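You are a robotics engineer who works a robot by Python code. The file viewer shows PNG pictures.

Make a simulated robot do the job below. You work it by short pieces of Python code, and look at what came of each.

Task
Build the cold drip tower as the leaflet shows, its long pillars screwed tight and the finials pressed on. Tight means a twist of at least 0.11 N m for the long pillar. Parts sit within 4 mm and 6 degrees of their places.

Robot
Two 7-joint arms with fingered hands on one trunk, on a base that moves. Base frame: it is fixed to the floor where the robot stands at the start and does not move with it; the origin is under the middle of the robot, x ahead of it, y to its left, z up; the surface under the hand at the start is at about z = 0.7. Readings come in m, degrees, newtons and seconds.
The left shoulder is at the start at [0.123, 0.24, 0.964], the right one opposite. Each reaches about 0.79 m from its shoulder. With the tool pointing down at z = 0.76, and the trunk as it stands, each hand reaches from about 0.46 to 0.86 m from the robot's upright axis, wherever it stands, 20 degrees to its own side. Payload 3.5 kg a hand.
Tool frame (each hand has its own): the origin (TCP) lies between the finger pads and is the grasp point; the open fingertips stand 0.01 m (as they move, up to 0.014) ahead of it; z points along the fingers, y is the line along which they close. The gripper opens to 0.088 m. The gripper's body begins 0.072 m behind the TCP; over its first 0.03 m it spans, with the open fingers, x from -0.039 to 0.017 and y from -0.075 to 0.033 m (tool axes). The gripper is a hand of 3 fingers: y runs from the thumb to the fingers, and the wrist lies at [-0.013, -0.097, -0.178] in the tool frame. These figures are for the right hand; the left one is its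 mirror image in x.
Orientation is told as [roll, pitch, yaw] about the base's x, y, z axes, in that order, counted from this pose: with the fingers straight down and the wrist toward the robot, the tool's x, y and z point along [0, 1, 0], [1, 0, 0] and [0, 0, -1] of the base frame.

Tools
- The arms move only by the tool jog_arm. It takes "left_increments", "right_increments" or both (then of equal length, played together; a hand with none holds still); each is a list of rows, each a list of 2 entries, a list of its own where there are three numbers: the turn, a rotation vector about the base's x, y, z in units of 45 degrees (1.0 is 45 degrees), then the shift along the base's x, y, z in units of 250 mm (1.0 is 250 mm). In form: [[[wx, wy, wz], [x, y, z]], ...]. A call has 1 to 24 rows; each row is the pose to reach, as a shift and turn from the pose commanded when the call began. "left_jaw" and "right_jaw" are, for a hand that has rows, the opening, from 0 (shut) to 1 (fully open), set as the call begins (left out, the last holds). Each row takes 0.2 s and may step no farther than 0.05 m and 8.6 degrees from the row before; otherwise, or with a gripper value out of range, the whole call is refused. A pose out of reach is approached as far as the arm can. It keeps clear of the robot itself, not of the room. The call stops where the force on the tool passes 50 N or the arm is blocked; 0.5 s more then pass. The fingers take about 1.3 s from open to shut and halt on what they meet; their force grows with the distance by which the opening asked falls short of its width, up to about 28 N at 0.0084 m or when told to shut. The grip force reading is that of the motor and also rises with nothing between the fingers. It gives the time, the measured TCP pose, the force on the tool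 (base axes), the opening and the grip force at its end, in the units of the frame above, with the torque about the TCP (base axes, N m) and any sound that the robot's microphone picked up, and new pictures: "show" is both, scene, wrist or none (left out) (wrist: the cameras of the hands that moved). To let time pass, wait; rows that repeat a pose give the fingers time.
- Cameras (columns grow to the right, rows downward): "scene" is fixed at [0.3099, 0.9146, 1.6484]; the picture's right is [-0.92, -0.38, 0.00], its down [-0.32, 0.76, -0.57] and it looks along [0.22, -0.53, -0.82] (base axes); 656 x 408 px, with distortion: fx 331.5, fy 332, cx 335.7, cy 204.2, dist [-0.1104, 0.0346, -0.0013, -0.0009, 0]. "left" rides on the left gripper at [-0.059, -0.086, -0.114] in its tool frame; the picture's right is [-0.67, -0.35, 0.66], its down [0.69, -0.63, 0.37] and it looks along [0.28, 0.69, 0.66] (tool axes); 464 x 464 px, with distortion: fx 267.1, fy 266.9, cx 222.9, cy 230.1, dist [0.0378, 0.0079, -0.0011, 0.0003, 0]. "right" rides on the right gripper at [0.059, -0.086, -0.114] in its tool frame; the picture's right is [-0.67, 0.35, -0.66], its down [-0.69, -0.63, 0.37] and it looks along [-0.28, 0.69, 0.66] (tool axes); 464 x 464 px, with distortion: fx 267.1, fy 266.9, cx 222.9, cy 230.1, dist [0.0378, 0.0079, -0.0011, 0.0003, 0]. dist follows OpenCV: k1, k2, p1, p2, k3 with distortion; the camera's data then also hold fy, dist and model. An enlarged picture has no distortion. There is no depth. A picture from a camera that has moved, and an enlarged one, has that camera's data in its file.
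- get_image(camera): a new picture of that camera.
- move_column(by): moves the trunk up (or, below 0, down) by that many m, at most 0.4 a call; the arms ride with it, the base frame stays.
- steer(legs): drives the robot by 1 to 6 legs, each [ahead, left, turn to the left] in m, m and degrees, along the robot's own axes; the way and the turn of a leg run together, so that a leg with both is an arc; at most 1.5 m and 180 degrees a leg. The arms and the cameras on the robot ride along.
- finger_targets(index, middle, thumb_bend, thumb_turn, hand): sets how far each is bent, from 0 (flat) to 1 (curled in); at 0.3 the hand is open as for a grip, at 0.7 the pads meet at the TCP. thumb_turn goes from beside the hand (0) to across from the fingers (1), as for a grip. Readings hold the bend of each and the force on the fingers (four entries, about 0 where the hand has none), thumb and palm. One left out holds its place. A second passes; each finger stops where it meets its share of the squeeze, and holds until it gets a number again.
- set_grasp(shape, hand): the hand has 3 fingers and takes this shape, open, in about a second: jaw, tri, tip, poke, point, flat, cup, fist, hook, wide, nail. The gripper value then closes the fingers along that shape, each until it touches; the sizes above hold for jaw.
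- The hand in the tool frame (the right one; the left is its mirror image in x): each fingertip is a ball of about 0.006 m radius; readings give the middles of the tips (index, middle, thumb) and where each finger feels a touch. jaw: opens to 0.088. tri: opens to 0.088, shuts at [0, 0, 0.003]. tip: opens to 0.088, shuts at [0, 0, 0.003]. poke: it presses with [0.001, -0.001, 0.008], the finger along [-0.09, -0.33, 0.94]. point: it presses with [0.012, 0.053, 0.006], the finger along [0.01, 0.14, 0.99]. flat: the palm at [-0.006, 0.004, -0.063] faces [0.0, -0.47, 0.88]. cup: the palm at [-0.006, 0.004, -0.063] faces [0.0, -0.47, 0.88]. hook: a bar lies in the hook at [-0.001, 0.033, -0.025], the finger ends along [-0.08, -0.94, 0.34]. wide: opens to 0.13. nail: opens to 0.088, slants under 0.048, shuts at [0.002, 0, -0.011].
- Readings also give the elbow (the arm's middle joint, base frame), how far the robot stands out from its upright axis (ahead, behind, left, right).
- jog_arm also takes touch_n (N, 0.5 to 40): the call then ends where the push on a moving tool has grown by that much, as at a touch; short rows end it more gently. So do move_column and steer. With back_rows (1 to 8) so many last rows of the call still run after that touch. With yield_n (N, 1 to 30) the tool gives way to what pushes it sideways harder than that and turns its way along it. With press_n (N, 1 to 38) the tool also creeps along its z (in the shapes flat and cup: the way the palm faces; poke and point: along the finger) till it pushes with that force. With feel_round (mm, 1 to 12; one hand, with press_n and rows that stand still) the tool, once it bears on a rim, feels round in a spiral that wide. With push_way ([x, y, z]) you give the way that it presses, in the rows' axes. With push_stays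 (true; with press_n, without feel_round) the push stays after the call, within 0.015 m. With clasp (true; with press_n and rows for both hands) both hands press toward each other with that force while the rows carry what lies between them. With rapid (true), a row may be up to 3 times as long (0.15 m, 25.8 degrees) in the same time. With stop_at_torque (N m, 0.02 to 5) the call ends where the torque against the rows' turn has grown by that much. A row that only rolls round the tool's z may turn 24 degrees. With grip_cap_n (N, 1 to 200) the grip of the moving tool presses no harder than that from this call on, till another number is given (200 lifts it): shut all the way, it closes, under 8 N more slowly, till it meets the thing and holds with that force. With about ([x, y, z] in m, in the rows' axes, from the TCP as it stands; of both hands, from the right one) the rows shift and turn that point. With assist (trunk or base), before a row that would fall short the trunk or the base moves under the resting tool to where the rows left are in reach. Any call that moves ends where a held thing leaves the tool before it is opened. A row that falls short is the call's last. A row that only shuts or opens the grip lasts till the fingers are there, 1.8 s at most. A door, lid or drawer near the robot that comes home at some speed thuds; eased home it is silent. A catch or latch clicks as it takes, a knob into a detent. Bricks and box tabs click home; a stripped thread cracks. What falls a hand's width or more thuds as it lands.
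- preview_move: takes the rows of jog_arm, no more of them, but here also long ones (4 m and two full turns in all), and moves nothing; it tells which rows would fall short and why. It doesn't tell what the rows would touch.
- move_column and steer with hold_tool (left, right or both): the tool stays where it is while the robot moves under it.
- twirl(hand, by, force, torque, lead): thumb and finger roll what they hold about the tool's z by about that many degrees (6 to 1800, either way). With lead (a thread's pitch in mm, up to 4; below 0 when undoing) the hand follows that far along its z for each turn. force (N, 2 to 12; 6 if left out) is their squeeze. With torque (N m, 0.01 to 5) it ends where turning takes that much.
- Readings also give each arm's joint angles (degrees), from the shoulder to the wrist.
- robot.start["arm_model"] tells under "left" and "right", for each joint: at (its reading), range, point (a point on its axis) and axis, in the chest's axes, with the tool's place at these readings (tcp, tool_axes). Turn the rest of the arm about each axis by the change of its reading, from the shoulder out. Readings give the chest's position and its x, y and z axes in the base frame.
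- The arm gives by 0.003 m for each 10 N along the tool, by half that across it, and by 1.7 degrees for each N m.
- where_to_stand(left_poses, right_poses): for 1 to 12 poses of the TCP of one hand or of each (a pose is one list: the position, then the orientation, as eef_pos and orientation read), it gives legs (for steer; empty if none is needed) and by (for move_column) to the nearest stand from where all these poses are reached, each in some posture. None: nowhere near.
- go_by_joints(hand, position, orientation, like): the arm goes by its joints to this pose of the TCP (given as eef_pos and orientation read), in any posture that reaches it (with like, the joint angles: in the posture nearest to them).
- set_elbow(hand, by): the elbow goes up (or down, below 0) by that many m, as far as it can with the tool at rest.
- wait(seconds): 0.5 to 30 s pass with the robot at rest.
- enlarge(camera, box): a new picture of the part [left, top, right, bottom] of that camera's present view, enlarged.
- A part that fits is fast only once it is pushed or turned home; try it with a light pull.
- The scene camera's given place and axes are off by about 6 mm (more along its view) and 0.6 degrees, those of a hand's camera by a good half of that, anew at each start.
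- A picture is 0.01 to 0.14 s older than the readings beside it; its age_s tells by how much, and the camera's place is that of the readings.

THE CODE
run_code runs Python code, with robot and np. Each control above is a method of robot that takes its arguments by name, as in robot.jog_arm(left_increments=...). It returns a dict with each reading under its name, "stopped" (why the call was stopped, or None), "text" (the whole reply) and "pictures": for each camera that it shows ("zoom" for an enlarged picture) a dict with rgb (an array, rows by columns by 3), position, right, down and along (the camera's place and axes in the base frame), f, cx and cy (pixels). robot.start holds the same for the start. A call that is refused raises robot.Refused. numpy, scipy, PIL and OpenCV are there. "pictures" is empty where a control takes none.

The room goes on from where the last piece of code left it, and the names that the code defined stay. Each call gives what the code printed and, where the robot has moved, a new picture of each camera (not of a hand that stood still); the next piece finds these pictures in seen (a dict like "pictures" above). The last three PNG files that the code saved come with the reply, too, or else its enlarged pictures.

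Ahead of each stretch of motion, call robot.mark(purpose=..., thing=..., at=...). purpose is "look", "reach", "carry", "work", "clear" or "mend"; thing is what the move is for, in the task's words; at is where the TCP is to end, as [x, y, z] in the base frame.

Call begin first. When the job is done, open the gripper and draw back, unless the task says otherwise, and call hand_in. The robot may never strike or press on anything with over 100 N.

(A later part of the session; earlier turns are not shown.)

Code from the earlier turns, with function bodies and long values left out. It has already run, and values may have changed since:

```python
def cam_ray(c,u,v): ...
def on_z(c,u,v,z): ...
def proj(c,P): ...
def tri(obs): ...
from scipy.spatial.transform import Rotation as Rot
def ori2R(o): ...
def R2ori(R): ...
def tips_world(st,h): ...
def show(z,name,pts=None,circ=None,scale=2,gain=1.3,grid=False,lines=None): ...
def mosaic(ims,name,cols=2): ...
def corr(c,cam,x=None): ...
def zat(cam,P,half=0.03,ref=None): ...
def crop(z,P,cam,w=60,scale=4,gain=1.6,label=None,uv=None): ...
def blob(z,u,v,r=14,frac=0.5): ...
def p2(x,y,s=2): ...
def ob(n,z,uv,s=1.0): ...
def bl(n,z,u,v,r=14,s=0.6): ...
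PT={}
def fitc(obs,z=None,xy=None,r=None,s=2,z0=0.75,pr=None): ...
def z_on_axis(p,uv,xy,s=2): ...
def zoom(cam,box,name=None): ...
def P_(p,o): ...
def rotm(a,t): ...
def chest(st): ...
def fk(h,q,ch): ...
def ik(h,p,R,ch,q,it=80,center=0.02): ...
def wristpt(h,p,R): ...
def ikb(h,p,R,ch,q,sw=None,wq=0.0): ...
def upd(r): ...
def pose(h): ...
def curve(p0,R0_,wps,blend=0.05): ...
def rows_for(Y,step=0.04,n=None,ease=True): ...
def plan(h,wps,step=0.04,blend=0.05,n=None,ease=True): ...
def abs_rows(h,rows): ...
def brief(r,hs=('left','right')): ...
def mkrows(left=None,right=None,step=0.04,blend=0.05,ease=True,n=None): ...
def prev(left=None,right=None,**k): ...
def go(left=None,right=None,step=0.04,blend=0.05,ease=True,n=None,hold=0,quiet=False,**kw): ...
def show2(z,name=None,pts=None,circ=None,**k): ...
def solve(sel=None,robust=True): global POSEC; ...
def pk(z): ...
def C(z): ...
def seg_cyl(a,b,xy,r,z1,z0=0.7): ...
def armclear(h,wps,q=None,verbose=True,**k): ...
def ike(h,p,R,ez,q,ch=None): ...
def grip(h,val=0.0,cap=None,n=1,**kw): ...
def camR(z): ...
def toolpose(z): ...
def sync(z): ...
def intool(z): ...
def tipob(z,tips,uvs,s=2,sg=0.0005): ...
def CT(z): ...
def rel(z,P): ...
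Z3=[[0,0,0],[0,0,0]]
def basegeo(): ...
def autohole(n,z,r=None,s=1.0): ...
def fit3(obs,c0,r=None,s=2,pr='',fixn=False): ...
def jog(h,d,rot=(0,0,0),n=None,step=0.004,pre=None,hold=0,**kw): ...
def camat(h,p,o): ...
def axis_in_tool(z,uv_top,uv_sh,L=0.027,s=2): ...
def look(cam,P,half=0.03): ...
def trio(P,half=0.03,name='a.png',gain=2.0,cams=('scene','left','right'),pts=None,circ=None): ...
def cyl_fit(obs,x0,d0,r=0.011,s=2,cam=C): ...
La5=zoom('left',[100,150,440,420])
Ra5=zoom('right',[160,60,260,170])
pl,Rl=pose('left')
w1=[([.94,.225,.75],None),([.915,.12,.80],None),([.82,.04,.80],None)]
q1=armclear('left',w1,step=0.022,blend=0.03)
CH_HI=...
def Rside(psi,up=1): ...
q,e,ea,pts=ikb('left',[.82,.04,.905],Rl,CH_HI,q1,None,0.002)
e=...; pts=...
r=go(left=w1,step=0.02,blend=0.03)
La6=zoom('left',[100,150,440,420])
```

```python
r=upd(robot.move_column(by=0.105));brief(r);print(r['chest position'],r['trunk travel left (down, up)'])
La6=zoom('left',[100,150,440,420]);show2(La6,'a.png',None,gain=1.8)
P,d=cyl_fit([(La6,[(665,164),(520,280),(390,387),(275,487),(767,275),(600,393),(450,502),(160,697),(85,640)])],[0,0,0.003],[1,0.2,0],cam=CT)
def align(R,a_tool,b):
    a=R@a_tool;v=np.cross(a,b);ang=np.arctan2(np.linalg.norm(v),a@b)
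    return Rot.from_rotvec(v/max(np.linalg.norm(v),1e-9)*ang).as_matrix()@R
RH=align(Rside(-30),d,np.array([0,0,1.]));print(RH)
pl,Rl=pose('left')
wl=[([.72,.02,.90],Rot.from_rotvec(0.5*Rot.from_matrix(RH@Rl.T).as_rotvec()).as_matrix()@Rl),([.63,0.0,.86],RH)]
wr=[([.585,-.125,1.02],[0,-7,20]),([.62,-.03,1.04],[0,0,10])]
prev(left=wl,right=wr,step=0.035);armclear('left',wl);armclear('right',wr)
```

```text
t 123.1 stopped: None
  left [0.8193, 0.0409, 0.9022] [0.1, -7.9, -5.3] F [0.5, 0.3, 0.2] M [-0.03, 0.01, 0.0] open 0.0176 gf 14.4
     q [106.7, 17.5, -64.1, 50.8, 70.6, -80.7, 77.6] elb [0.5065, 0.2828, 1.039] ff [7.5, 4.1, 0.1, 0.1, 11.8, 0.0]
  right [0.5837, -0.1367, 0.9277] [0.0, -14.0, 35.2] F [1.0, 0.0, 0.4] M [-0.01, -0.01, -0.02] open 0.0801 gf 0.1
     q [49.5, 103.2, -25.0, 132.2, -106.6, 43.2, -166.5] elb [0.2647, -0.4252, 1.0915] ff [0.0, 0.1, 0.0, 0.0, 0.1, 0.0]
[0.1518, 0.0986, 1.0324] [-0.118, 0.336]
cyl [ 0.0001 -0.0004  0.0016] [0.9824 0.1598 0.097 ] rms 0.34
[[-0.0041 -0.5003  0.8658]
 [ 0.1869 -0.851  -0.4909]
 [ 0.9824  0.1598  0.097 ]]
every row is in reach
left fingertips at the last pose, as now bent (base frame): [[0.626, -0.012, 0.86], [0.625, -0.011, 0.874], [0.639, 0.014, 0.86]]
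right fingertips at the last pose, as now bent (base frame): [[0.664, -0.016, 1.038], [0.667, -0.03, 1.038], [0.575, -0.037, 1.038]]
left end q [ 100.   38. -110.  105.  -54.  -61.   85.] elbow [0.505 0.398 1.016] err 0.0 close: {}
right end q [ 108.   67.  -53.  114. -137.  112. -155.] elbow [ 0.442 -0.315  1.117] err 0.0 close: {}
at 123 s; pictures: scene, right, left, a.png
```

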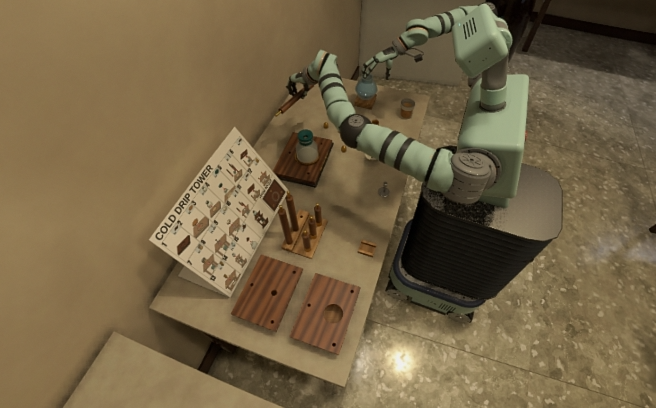

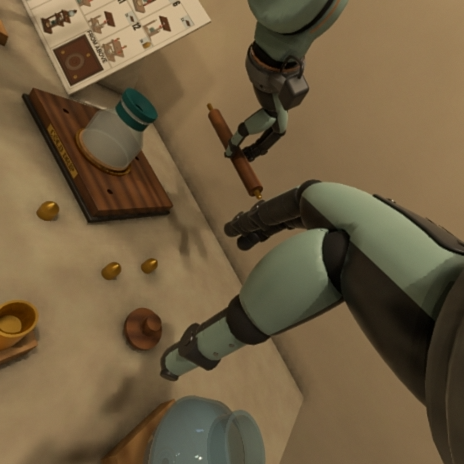

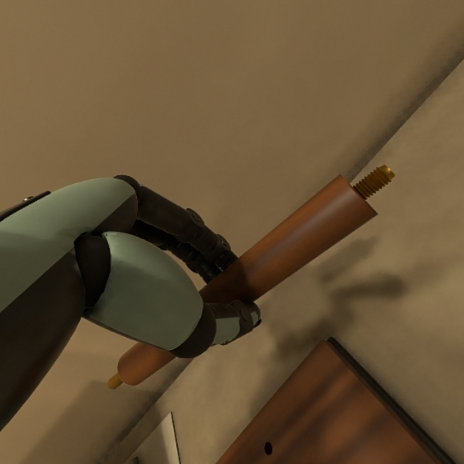

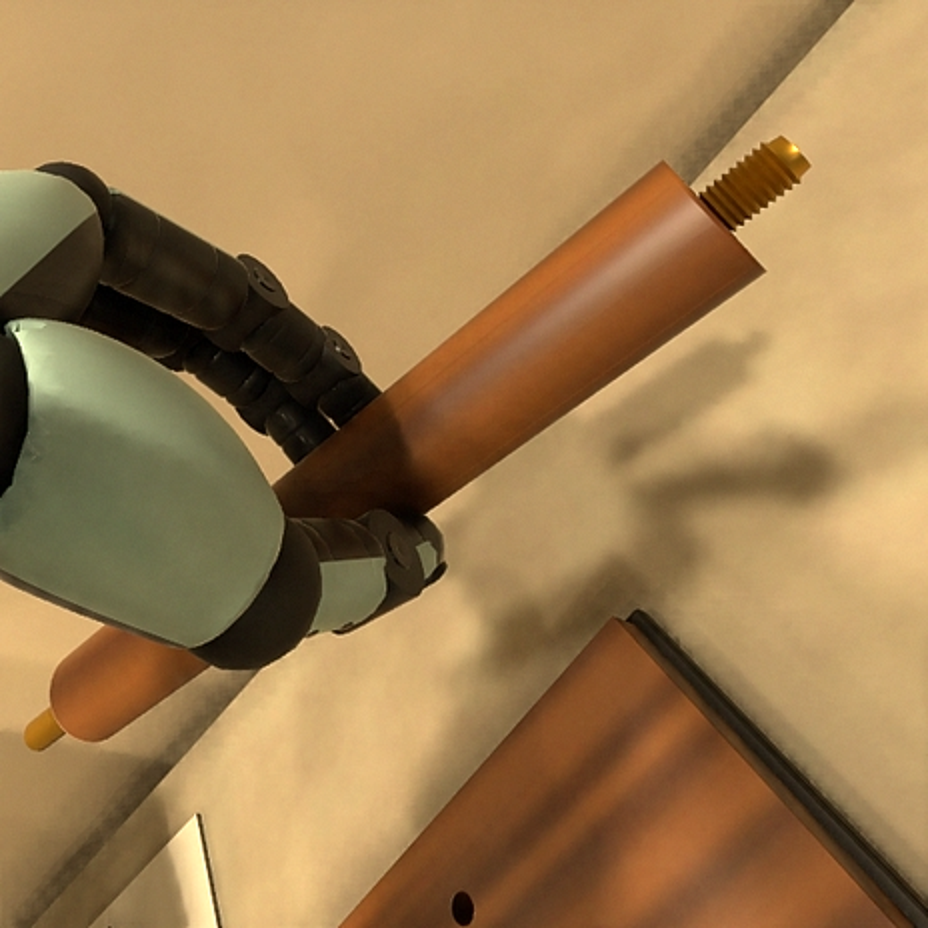

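```python
wr=[([.585,-.125,1.03],[0,-7,20]),([.63,-.002,1.04],[0,0,10])]
r=go(left=wl,right=wr,step=0.035,right_jaw=0.46)
Ra7=zoom('right',[60,200,280,420]);show2(Ra7,'a.png',None,gain=1.8)
Za7=zoom('scene',[310,60,400,150]);show2(Za7,'b.png',None,gain=1.6)
La7=zoom('left',[100,150,440,420]);show2(La7,'c.png',None,gain=1.8)
```

```text
t 128.9 stopped: None
  left [0.6302, -0.0002, 0.862] [95.6, -9.1, -120.7] F [-0.6, 0.7, -0.8] M [0.0, 0.02, 0.02] open 0.0173 gf 14.3
     q [98.4, 39.3, -107.2, 106.1, -54.8, -58.1, 81.7] elb [0.5017, 0.4104, 1.0091] ff [7.4, 4.0, 0.0, 0.1, 11.5, 0.0]
  right [0.6308, -0.0026, 1.0401] [0.2, 0.1, 9.8] F [-0.2, -0.5, -0.3] M [0.02, -0.02, -0.02] open 0.0401 gf 0.1
     q [111.3, 62.3, -55.8, 110.7, -138.1, 112.2, -153.2] elb [0.4524, -0.2885, 1.1294] ff [0.0, 0.0, 0.0, 0.0, 0.0, 0.0]
  > left joints allow a turn about the tool's z of: [80.0, -130.0]
  > right joints allow a turn about the tool's z of: [150.0, -20.0]
at 129 s; pictures: scene, right, left, a.png, b.png, c.png
```

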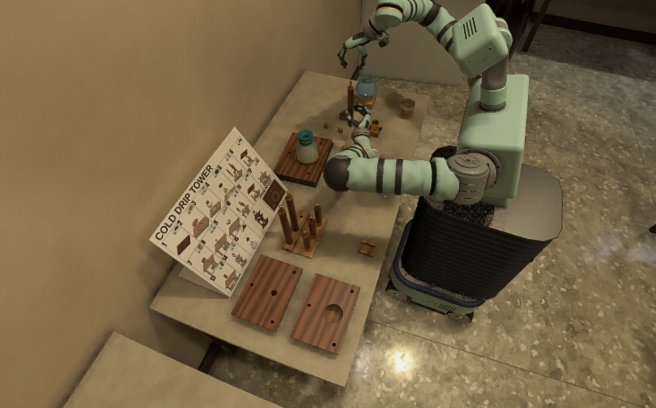

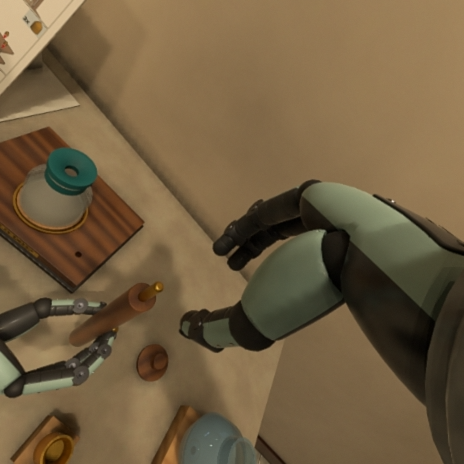

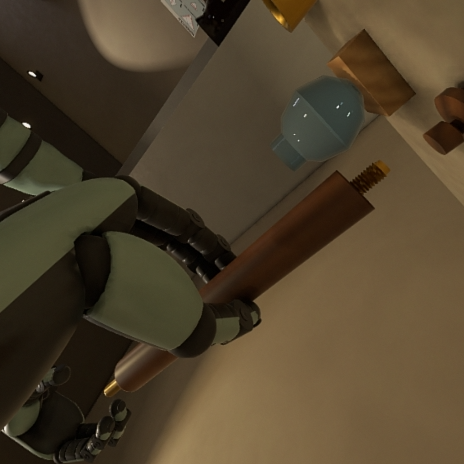

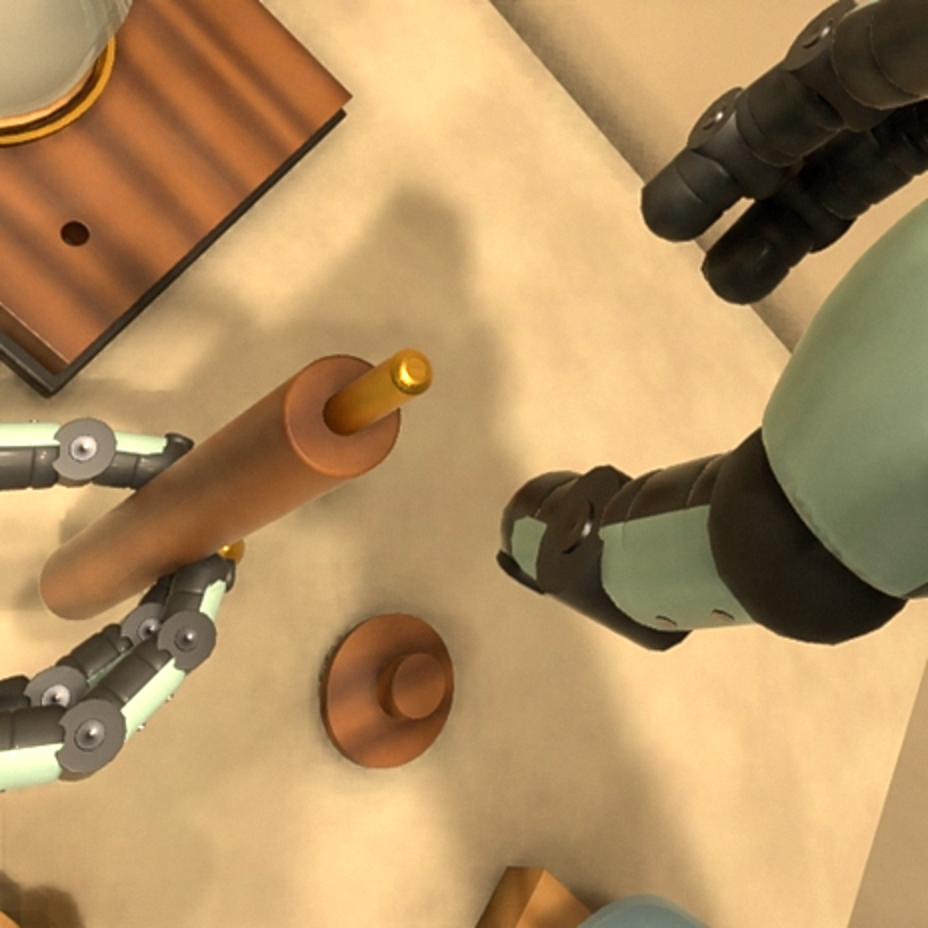

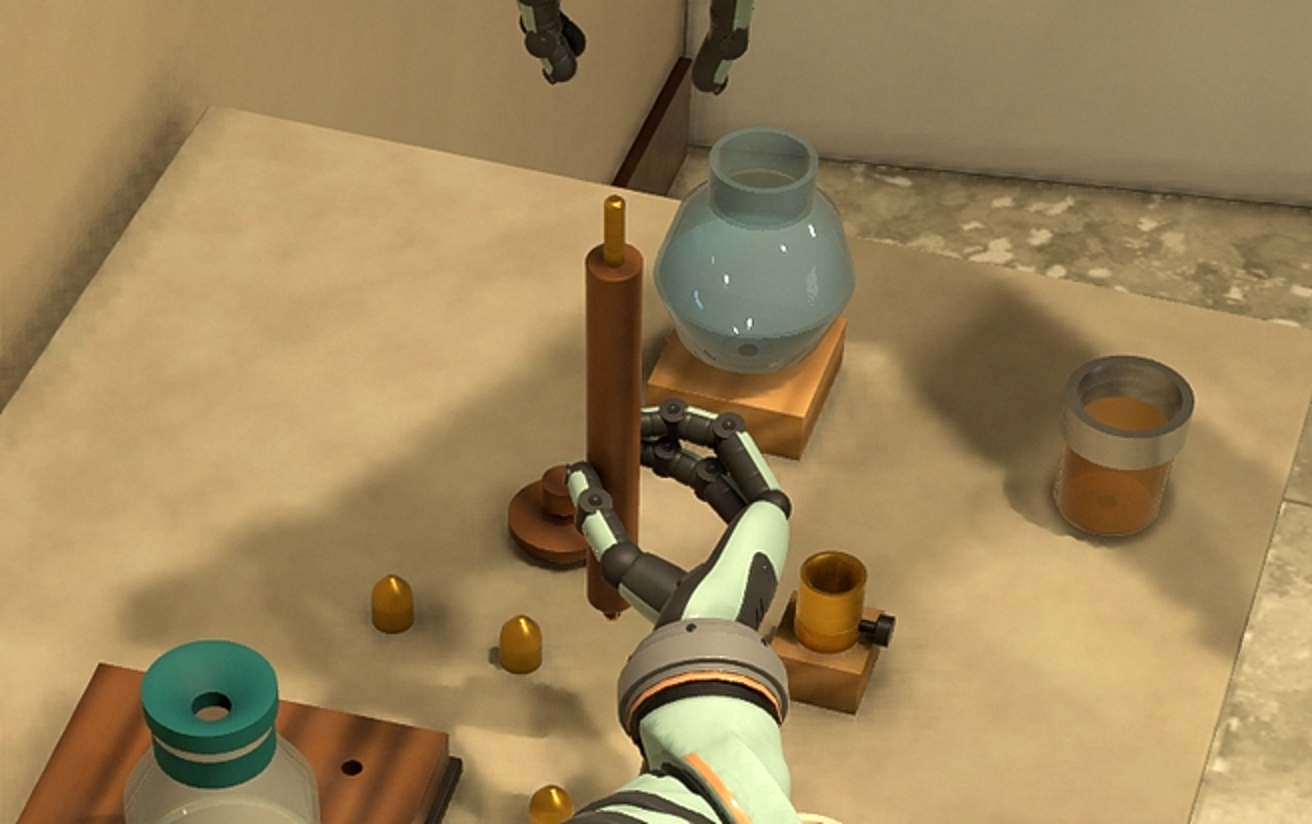

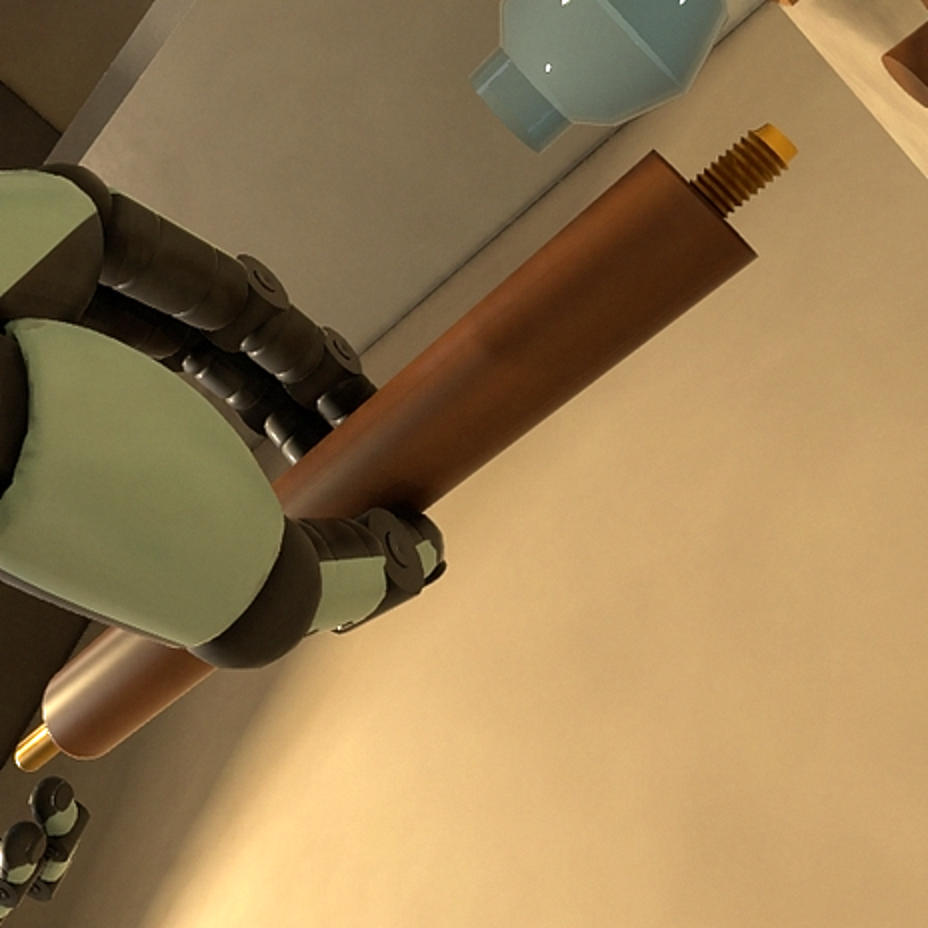

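```python
stp=tri([(C(Ra7),*p2(415,367)),(C(Za7),*p2(614,201)),(C(La7),*p2(24,763))]);print('stud top',stp)
shp=tri([(C(Ra7),*p2(343,415)),(C(Za7),*p2(615,261))]);print('shoulder',shp)
P,d=cyl_fit([(La7,[(654,150),(500,283),(380,387),(110,632),(757,256),(580,390),(440,497),(190,686)]),(Ra7,[(290,378),(200,443),(120,503),(365,470),(270,523),(130,600)]),(Za7,[(586,270),(587,430),(587,580),(643,270),(641,380),(639,520)])],[.63,0,.95],[0,0,1])
print(np.degrees(d[:2]),rel(Ra7,shp[0]),rel(Ra7,stp[0]),toolpose(Ra7)[0])
```

```text
stud top (array([0.6312, 0.0108, 0.9911]), [0.001026025214330737, 0.0009330969950469755, 0.0007305860090597169])
shoulder (array([0.6318, 0.0076, 0.9621]), [0.0003948563244296116, 0.0003948563244297509])
cyl [0.6312 0.0072 0.95  ] [0.0061 0.0693 0.9976] rms 0.59
[0.3473 3.9678] [0.0095 0.0027 0.0775] [0.0127 0.0026 0.0485] [ 0.6309 -0.0023  1.0396]
at 129 s; pictures: none, as the robot has not moved
```

```python
pl,Rl=pose('left');pr,Rr=pose('right')
Rfix=align(np.eye(3),d,np.array([0,0,1.]))
plm=(toolpose(La7)[0]+pl)/2
shn=plm+Rfix@(shp[0]-plm);print(shn)
dsh=shn-shp[0]
obj=pr+Rr@rel(Ra7,shp[0])+dsh
tg_=obj+[0,0,-0.008]-Rr@[-0.0015,0,0];print(tg_)
wr=[([tg_[0],tg_[1],1.01],None),(tg_,[0,0,10])]
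r=go(left=[(pl,Rfix@Rl)],right=wr,step=0.016,blend=0.01)
Ra8=zoom('right',[120,210,290,380]);show2(Ra8,'a.png',None,gain=1.8)
Za8=zoom('scene',[325,65,385,135]);show2(Za8,'b.png',None,gain=1.6)
```

```text
[0.6312 0.0007 0.9624]
[0.6308 0.002  0.9549]
t 130.8 stopped: None
  left [0.6301, 0.0012, 0.8621] [93.7, -5.9, -120.5] F [-0.4, -0.5, -0.3] M [-0.01, 0.0, 0.01] open 0.0173 gf 13.7
     q [101.9, 39.7, -109.5, 107.7, -51.4, -56.5, 79.1] elb [0.5021, 0.4081, 1.0275] ff [7.3, 3.9, 0.0, 0.0, 11.5, 0.1]
  right [0.6285, 0.0029, 0.9553] [-0.2, 0.1, 10.2] F [0.1, 0.2, 0.0] M [0.0, 0.0, -0.04] open 0.0401 gf 0.1
     q [103.6, 62.3, -61.9, 118.0, -142.6, 102.4, -142.4] elb [0.4559, -0.3004, 1.0927] ff [0.0, 0.0, 0.0, 0.1, 0.0, 0.0]
  > left joints allow a turn about the tool's z of: [70.0, -150.0]
  > right joints allow a turn about the tool's z of: [340.0, -30.0]
at 131 s; pictures: scene, right, left, a.png, b.png
```

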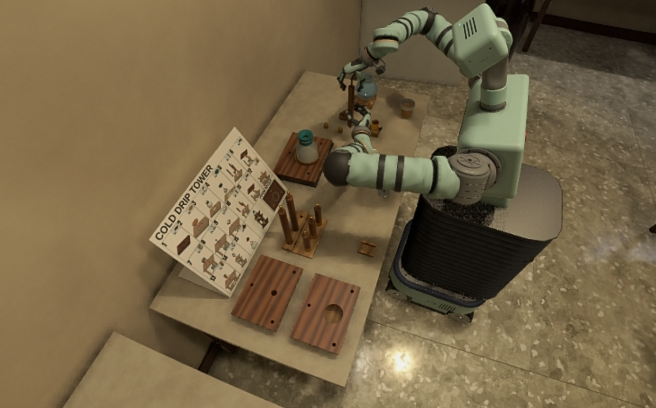

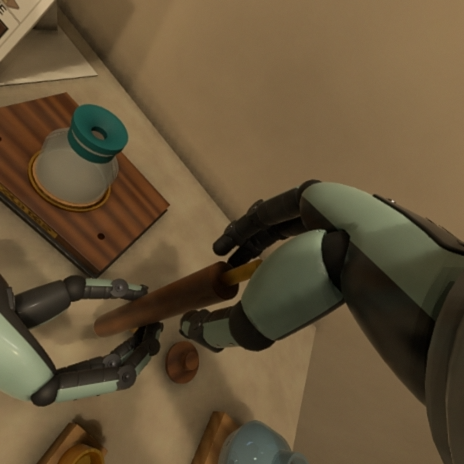

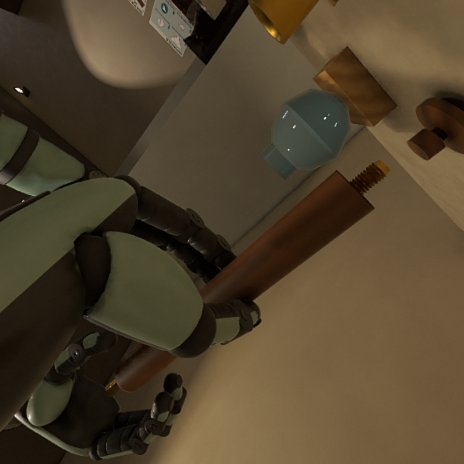

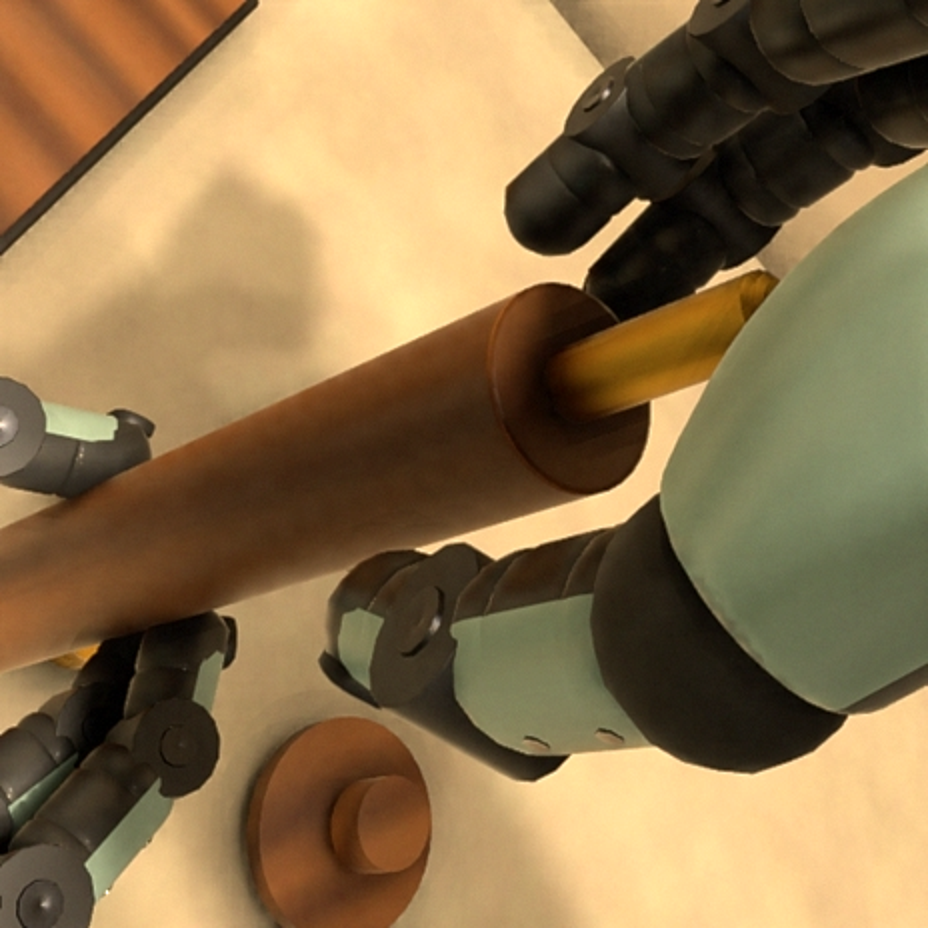

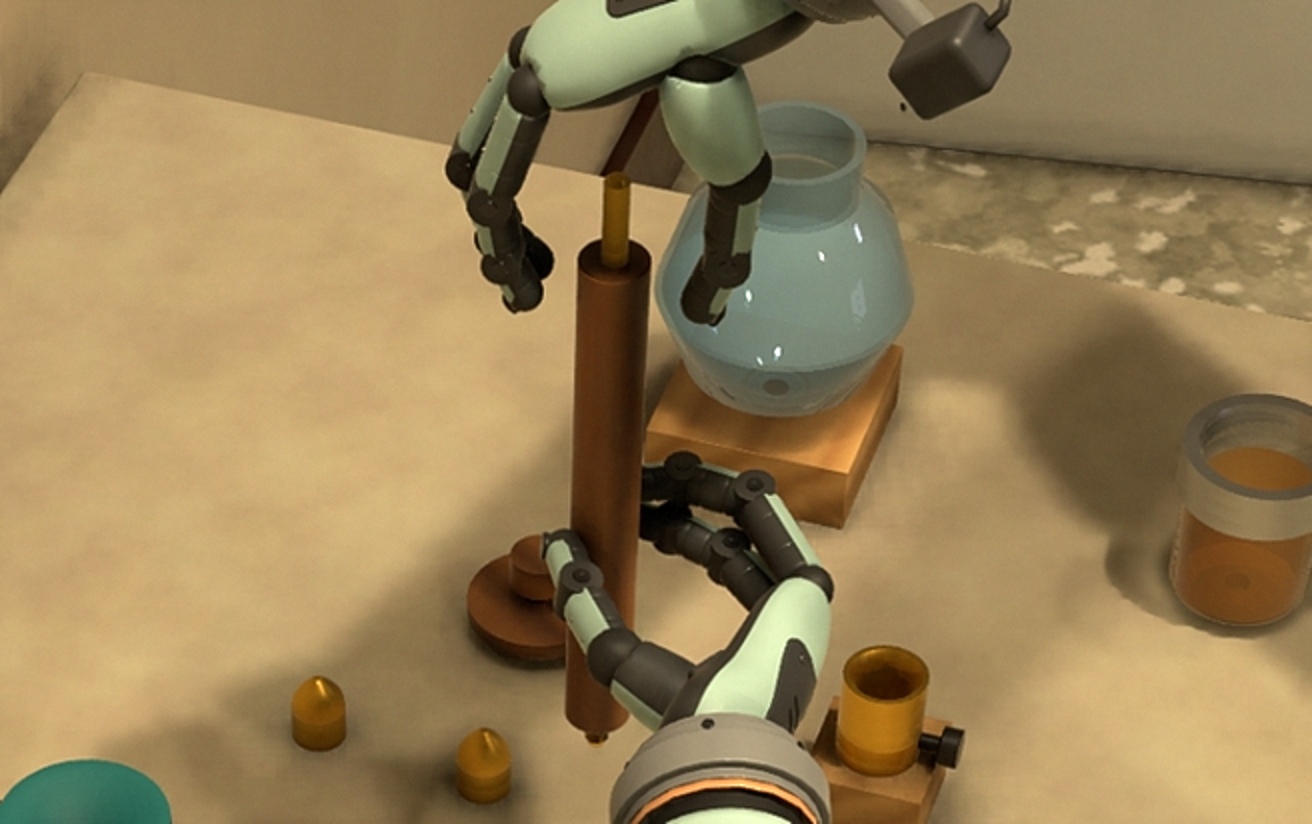

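```python
r=grip('right',0.0,14,n=3)
if r['right_finger forces'][4]>6 and min(r['right_finger forces'][:2])>1.5:
    r=grip('left',0.55)
Ra9=zoom('right',[60,210,290,400]);show2(Ra9,'a.png',None,gain=1.8)
Za9=zoom('scene',[325,65,385,135]);show2(Za9,'b.png',None,gain=1.6)
```

```text
t 132.8 stopped: None
  right [0.6286, 0.003, 0.9557] [-0.2, 0.0, 10.1] F [0.4, 1.0, -0.8] M [0.01, -0.01, -0.02] open 0.0154 gf 10.2
     q [103.6, 62.3, -61.8, 118.0, -142.6, 102.5, -142.4] elb [0.4559, -0.3004, 1.0927] ff [6.9, 2.5, 0.0, 0.1, 8.9, 0.1]
  > right joints allow a turn about the tool's z of: [340.0, -30.0]
   tips [[0.0049, 0.0143, 0.0041], [-0.0089, 0.0118, 0.0026], [0.0002, -0.0147, 0.0024]]
t 134.7 stopped: None
  left [0.6301, 0.0012, 0.8623] [93.7, -5.9, -120.5] F [-0.4, 0.6, -0.1] M [0.01, 0.0, 0.0] open 0.0474 gf 0.1
     q [101.9, 39.7, -109.5, 107.6, -51.5, -56.5, 79.2] elb [0.5021, 0.4081, 1.0275] ff [0.1, 0.0, 0.1, 0.1, 0.0, 0.1]
  > left joints allow a turn about the tool's z of: [70.0, -150.0]
   tips [[-0.0051, 0.0289, 0.0031], [0.0103, 0.0296, 0.0044], [0.0, -0.0309, 0.0026]]
at 135 s; pictures: scene, right, left, a.png, b.png
```

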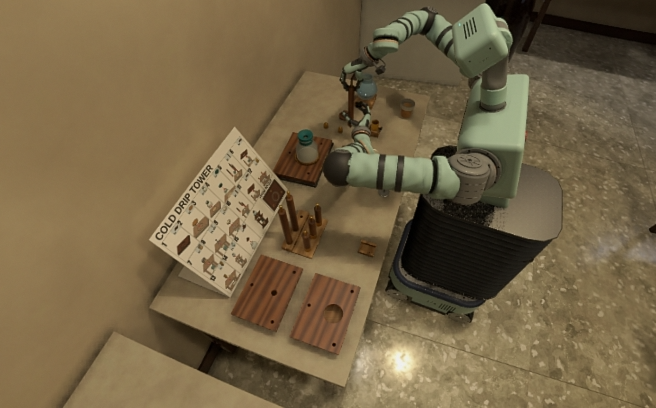

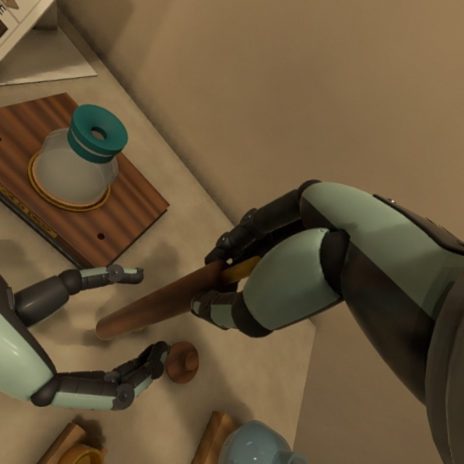

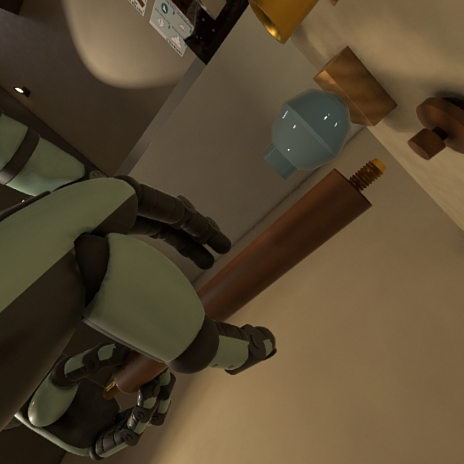

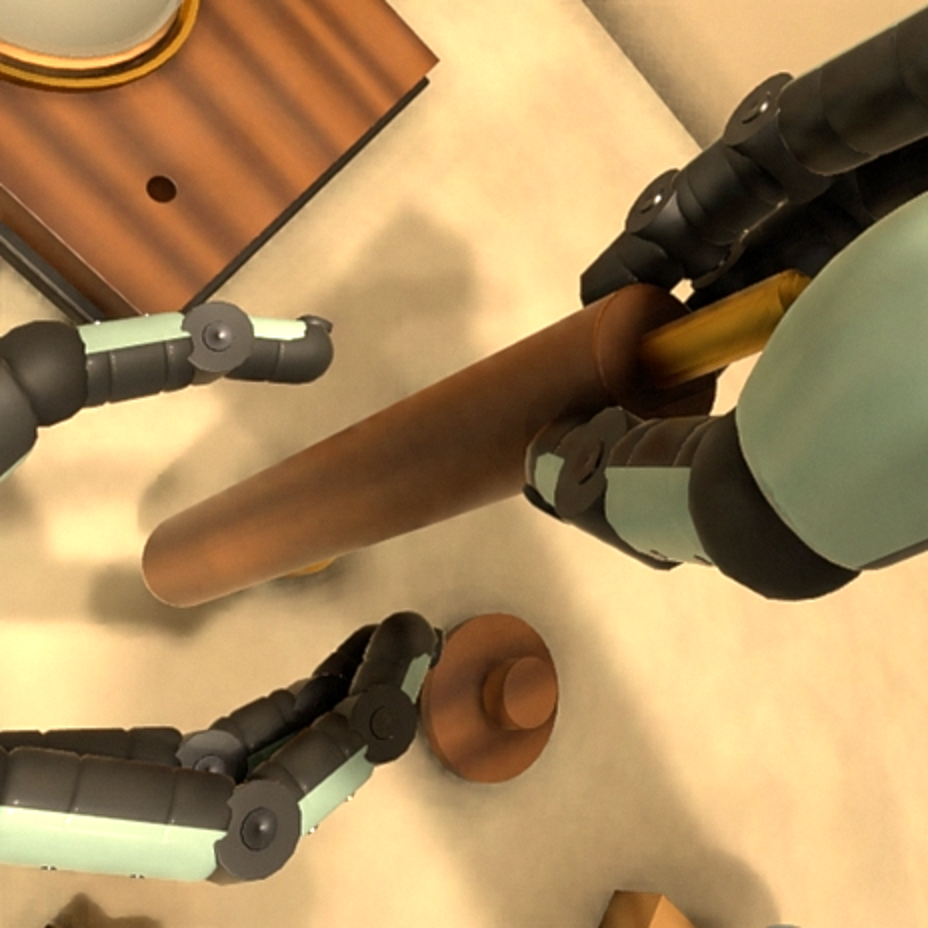

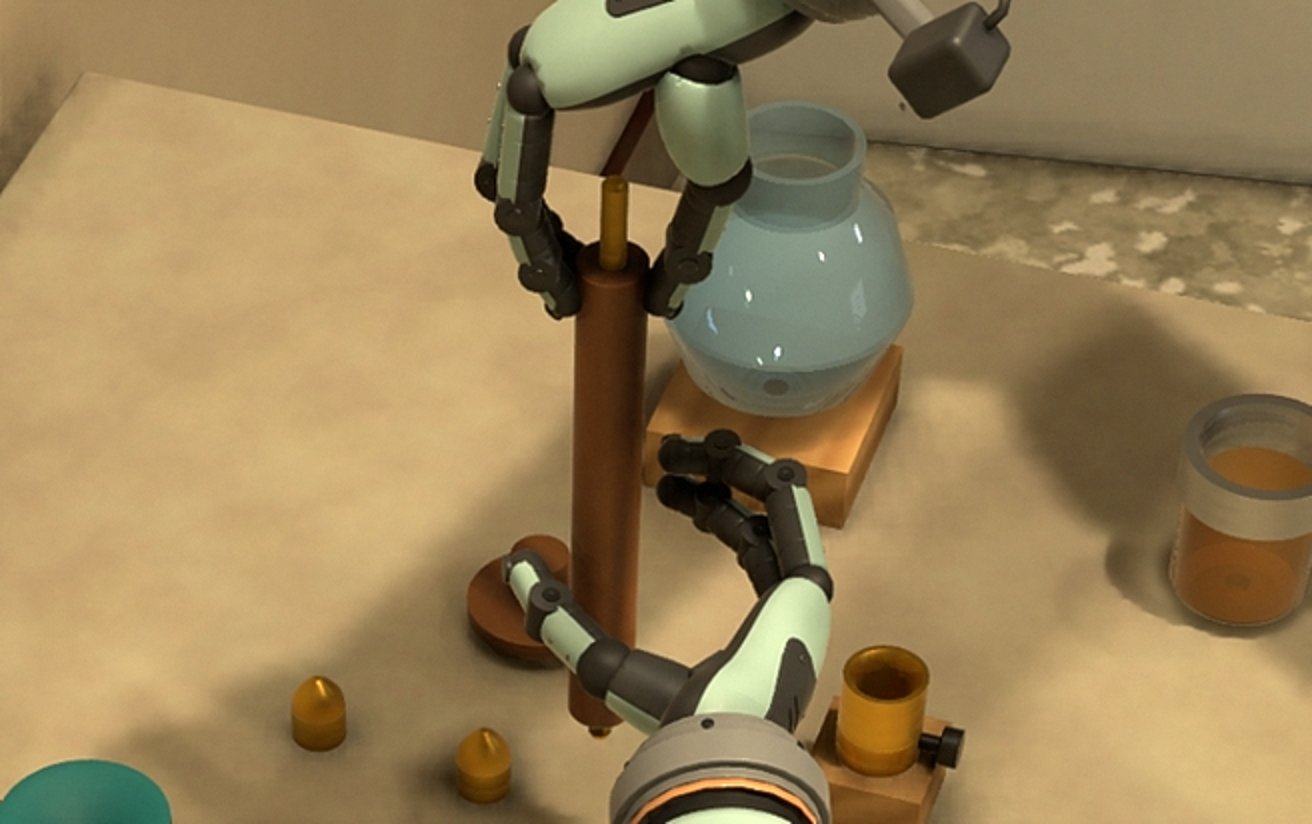

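```python
def go2(left=None,right=None,dl=0,dr=0,step=0.04,sl=None,sr=None,blend=0.05,bl_=None,br=None,preview=False,**kw):
    a={}
    if left: a['left_increments']=[Z3]*dl+plan('left',left,sl or step,bl_ or blend)
    if right: a['right_increments']=[Z3]*dr+plan('right',right,sr or step,br or blend)
    N=max(len(v) for v in a.values())
    for k in a: a[k]=a[k]+[a[k][-1]]*(N-len(a[k]))
    if preview: r=robot.preview_move(**a);print(N,r['text']);return r
    r=upd(robot.jog_arm(**a,**kw));brief(r,[k.split('_')[0] for k in a]);return r
def slerp(Ra,Rb,t): return Rot.from_rotvec(t*Rot.from_matrix(Rb@Ra.T).as_rotvec()).as_matrix()@Ra
hr=PT['h_r'];pl,Rl=pose('left');pr,Rr=pose('right')
Rw=ori2R([0,0,-35])
print(proj(camat('left',[.60,.35,.98],Rw),[hr,hr+[0,0,.19]]))
wl=[(pl-Rl[:,2]*0.055,None),([.565,.14,.92],slerp(Rl,Rw,.4)),([.60,.35,.98],Rw)]
wr=[([hr[0],hr[1]+.001,pr[2]],[0,0,0]),([hr[0],hr[1]+.001,pr[2]-0.03],None)]
go2(wl,wr,dr=7,sr=0.018,br=0.015,preview=True);armclear('left',wl)
```

```text
[[333.5183 144.6466]
 [272.1632  48.3305]]
20 left hand would fall short: row 8, 9, 10, 11, 12, 13, 14, 15, 16, 17, 18, 19, 20 (row 8: joint 4 at its end (1 is at the shoulder); short by 0.006 m and 2.0 degrees; another posture of the arm reaches the last pose; with assist the robot looks for a place from which the rows are in reach)
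left fingertips at the last pose, as now bent (base frame): [[0.62, 0.329, 0.977], [0.629, 0.34, 0.977], [0.574, 0.367, 0.977]]
right fingertips at the last pose, as now bent (base frame): [[0.733, 0.09, 0.923], [0.732, 0.075, 0.923], [0.706, 0.083, 0.924]]
left end q [ 166.   92. -143.  118.  125.  -48.   19.] elbow [0.294 0.576 1.205] err 0.0 close: {('cam', 'sieve'): np.float64(0.039)}
at 135 s; pictures: scene
```

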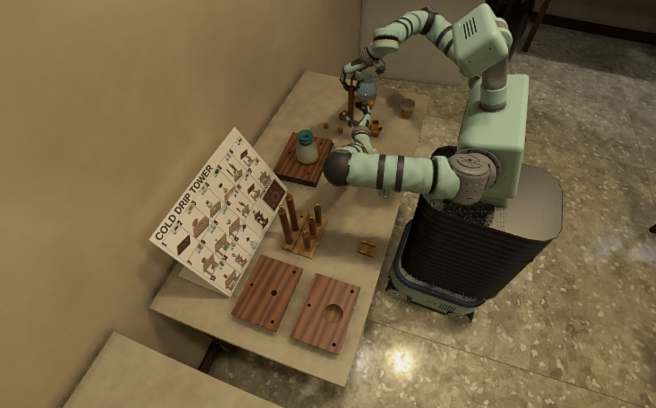

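```python
def byw(h,w,R): return (np.array(w)-R@np.array([0.0127 if h=='left' else -0.0127,-0.0969,-0.1779]),R)
wl=[(pl-Rl[:,2]*0.045,None),byw('left',[.49,.25,.98],slerp(Rl,Rw,.35)),byw('left',[.51,.33,1.10],slerp(Rl,Rw,.75)),([.61,.35,.98],Rw)]
print([w[0] for w in wl])
go2(wl,wr,dr=12,sr=0.02,br=0.015,preview=True);armclear('left',wl);print(len(plan('left',wl)))
```

```text
[array([0.5913, 0.0237, 0.8594]), array([0.6377, 0.122 , 0.9253]), array([0.6326, 0.2498, 0.9595]), [0.61, 0.35, 0.98]]
22 every row is in reach
left fingertips at the last pose, as now bent (base frame): [[0.63, 0.329, 0.977], [0.639, 0.34, 0.977], [0.584, 0.367, 0.977]]
right fingertips at the last pose, as now bent (base frame): [[0.733, 0.09, 0.923], [0.732, 0.075, 0.923], [0.706, 0.083, 0.924]]
left end q [ 162.   91. -139.  116.  126.  -48.   18.] elbow [0.302 0.574 1.203] err 0.0 close: {}
20
at 135 s; pictures: scene
```

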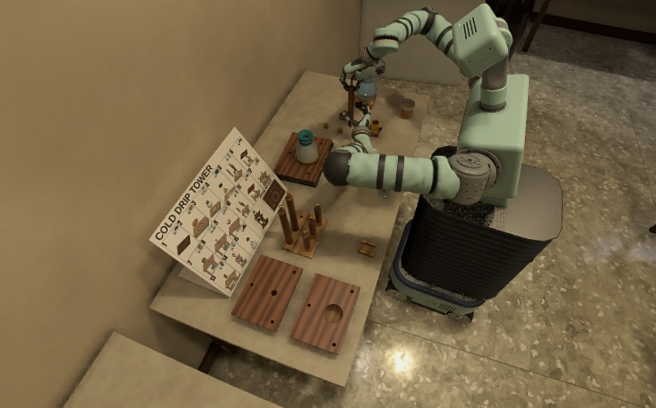

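```python
wr=[([hr[0],hr[1]+.001,pr[2]],[0,0,10]),([hr[0],hr[1]+.001,pr[2]-0.03],None)]
robot.mark(purpose='carry',thing='long pillar',at=[float(hr[0]),float(hr[1]),0.905])
r=go2(wl,wr,dr=12,sr=0.018,br=0.015)
T=trio(hr+[0,0,.015],half=0.025,pts=[hr])
```

```text
t 140.5 stopped: None
  left [0.6106, 0.3498, 0.9792] [0.2, -0.2, -35.3] F [0.2, 0.6, 0.2] M [-0.02, -0.01, -0.01] open 0.0477 gf 0.0
     q [149.3, 95.5, -121.4, 117.4, 123.1, -56.0, 24.4] elb [0.3025, 0.589, 1.1756] ff [0.1, 0.0, 0.0, 0.1, 0.0, 0.0]
  right [0.7196, 0.0832, 0.9262] [-0.3, -0.1, 10.0] F [-0.2, -0.7, -0.6] M [0.01, 0.01, 0.0] open 0.0151 gf 13.7
     q [109.3, 43.6, -71.9, 90.3, -141.6, 90.9, -143.2] elb [0.5033, -0.2057, 1.0846] ff [9.4, 4.0, 0.0, 0.0, 12.3, 0.0]
  > left joints allow a turn about the tool's z of: [50.0, -130.0]
  > right joints allow a turn about the tool's z of: [90.0, -30.0]
at 141 s; pictures: scene, right, left, a.png, b.png, c.png
```

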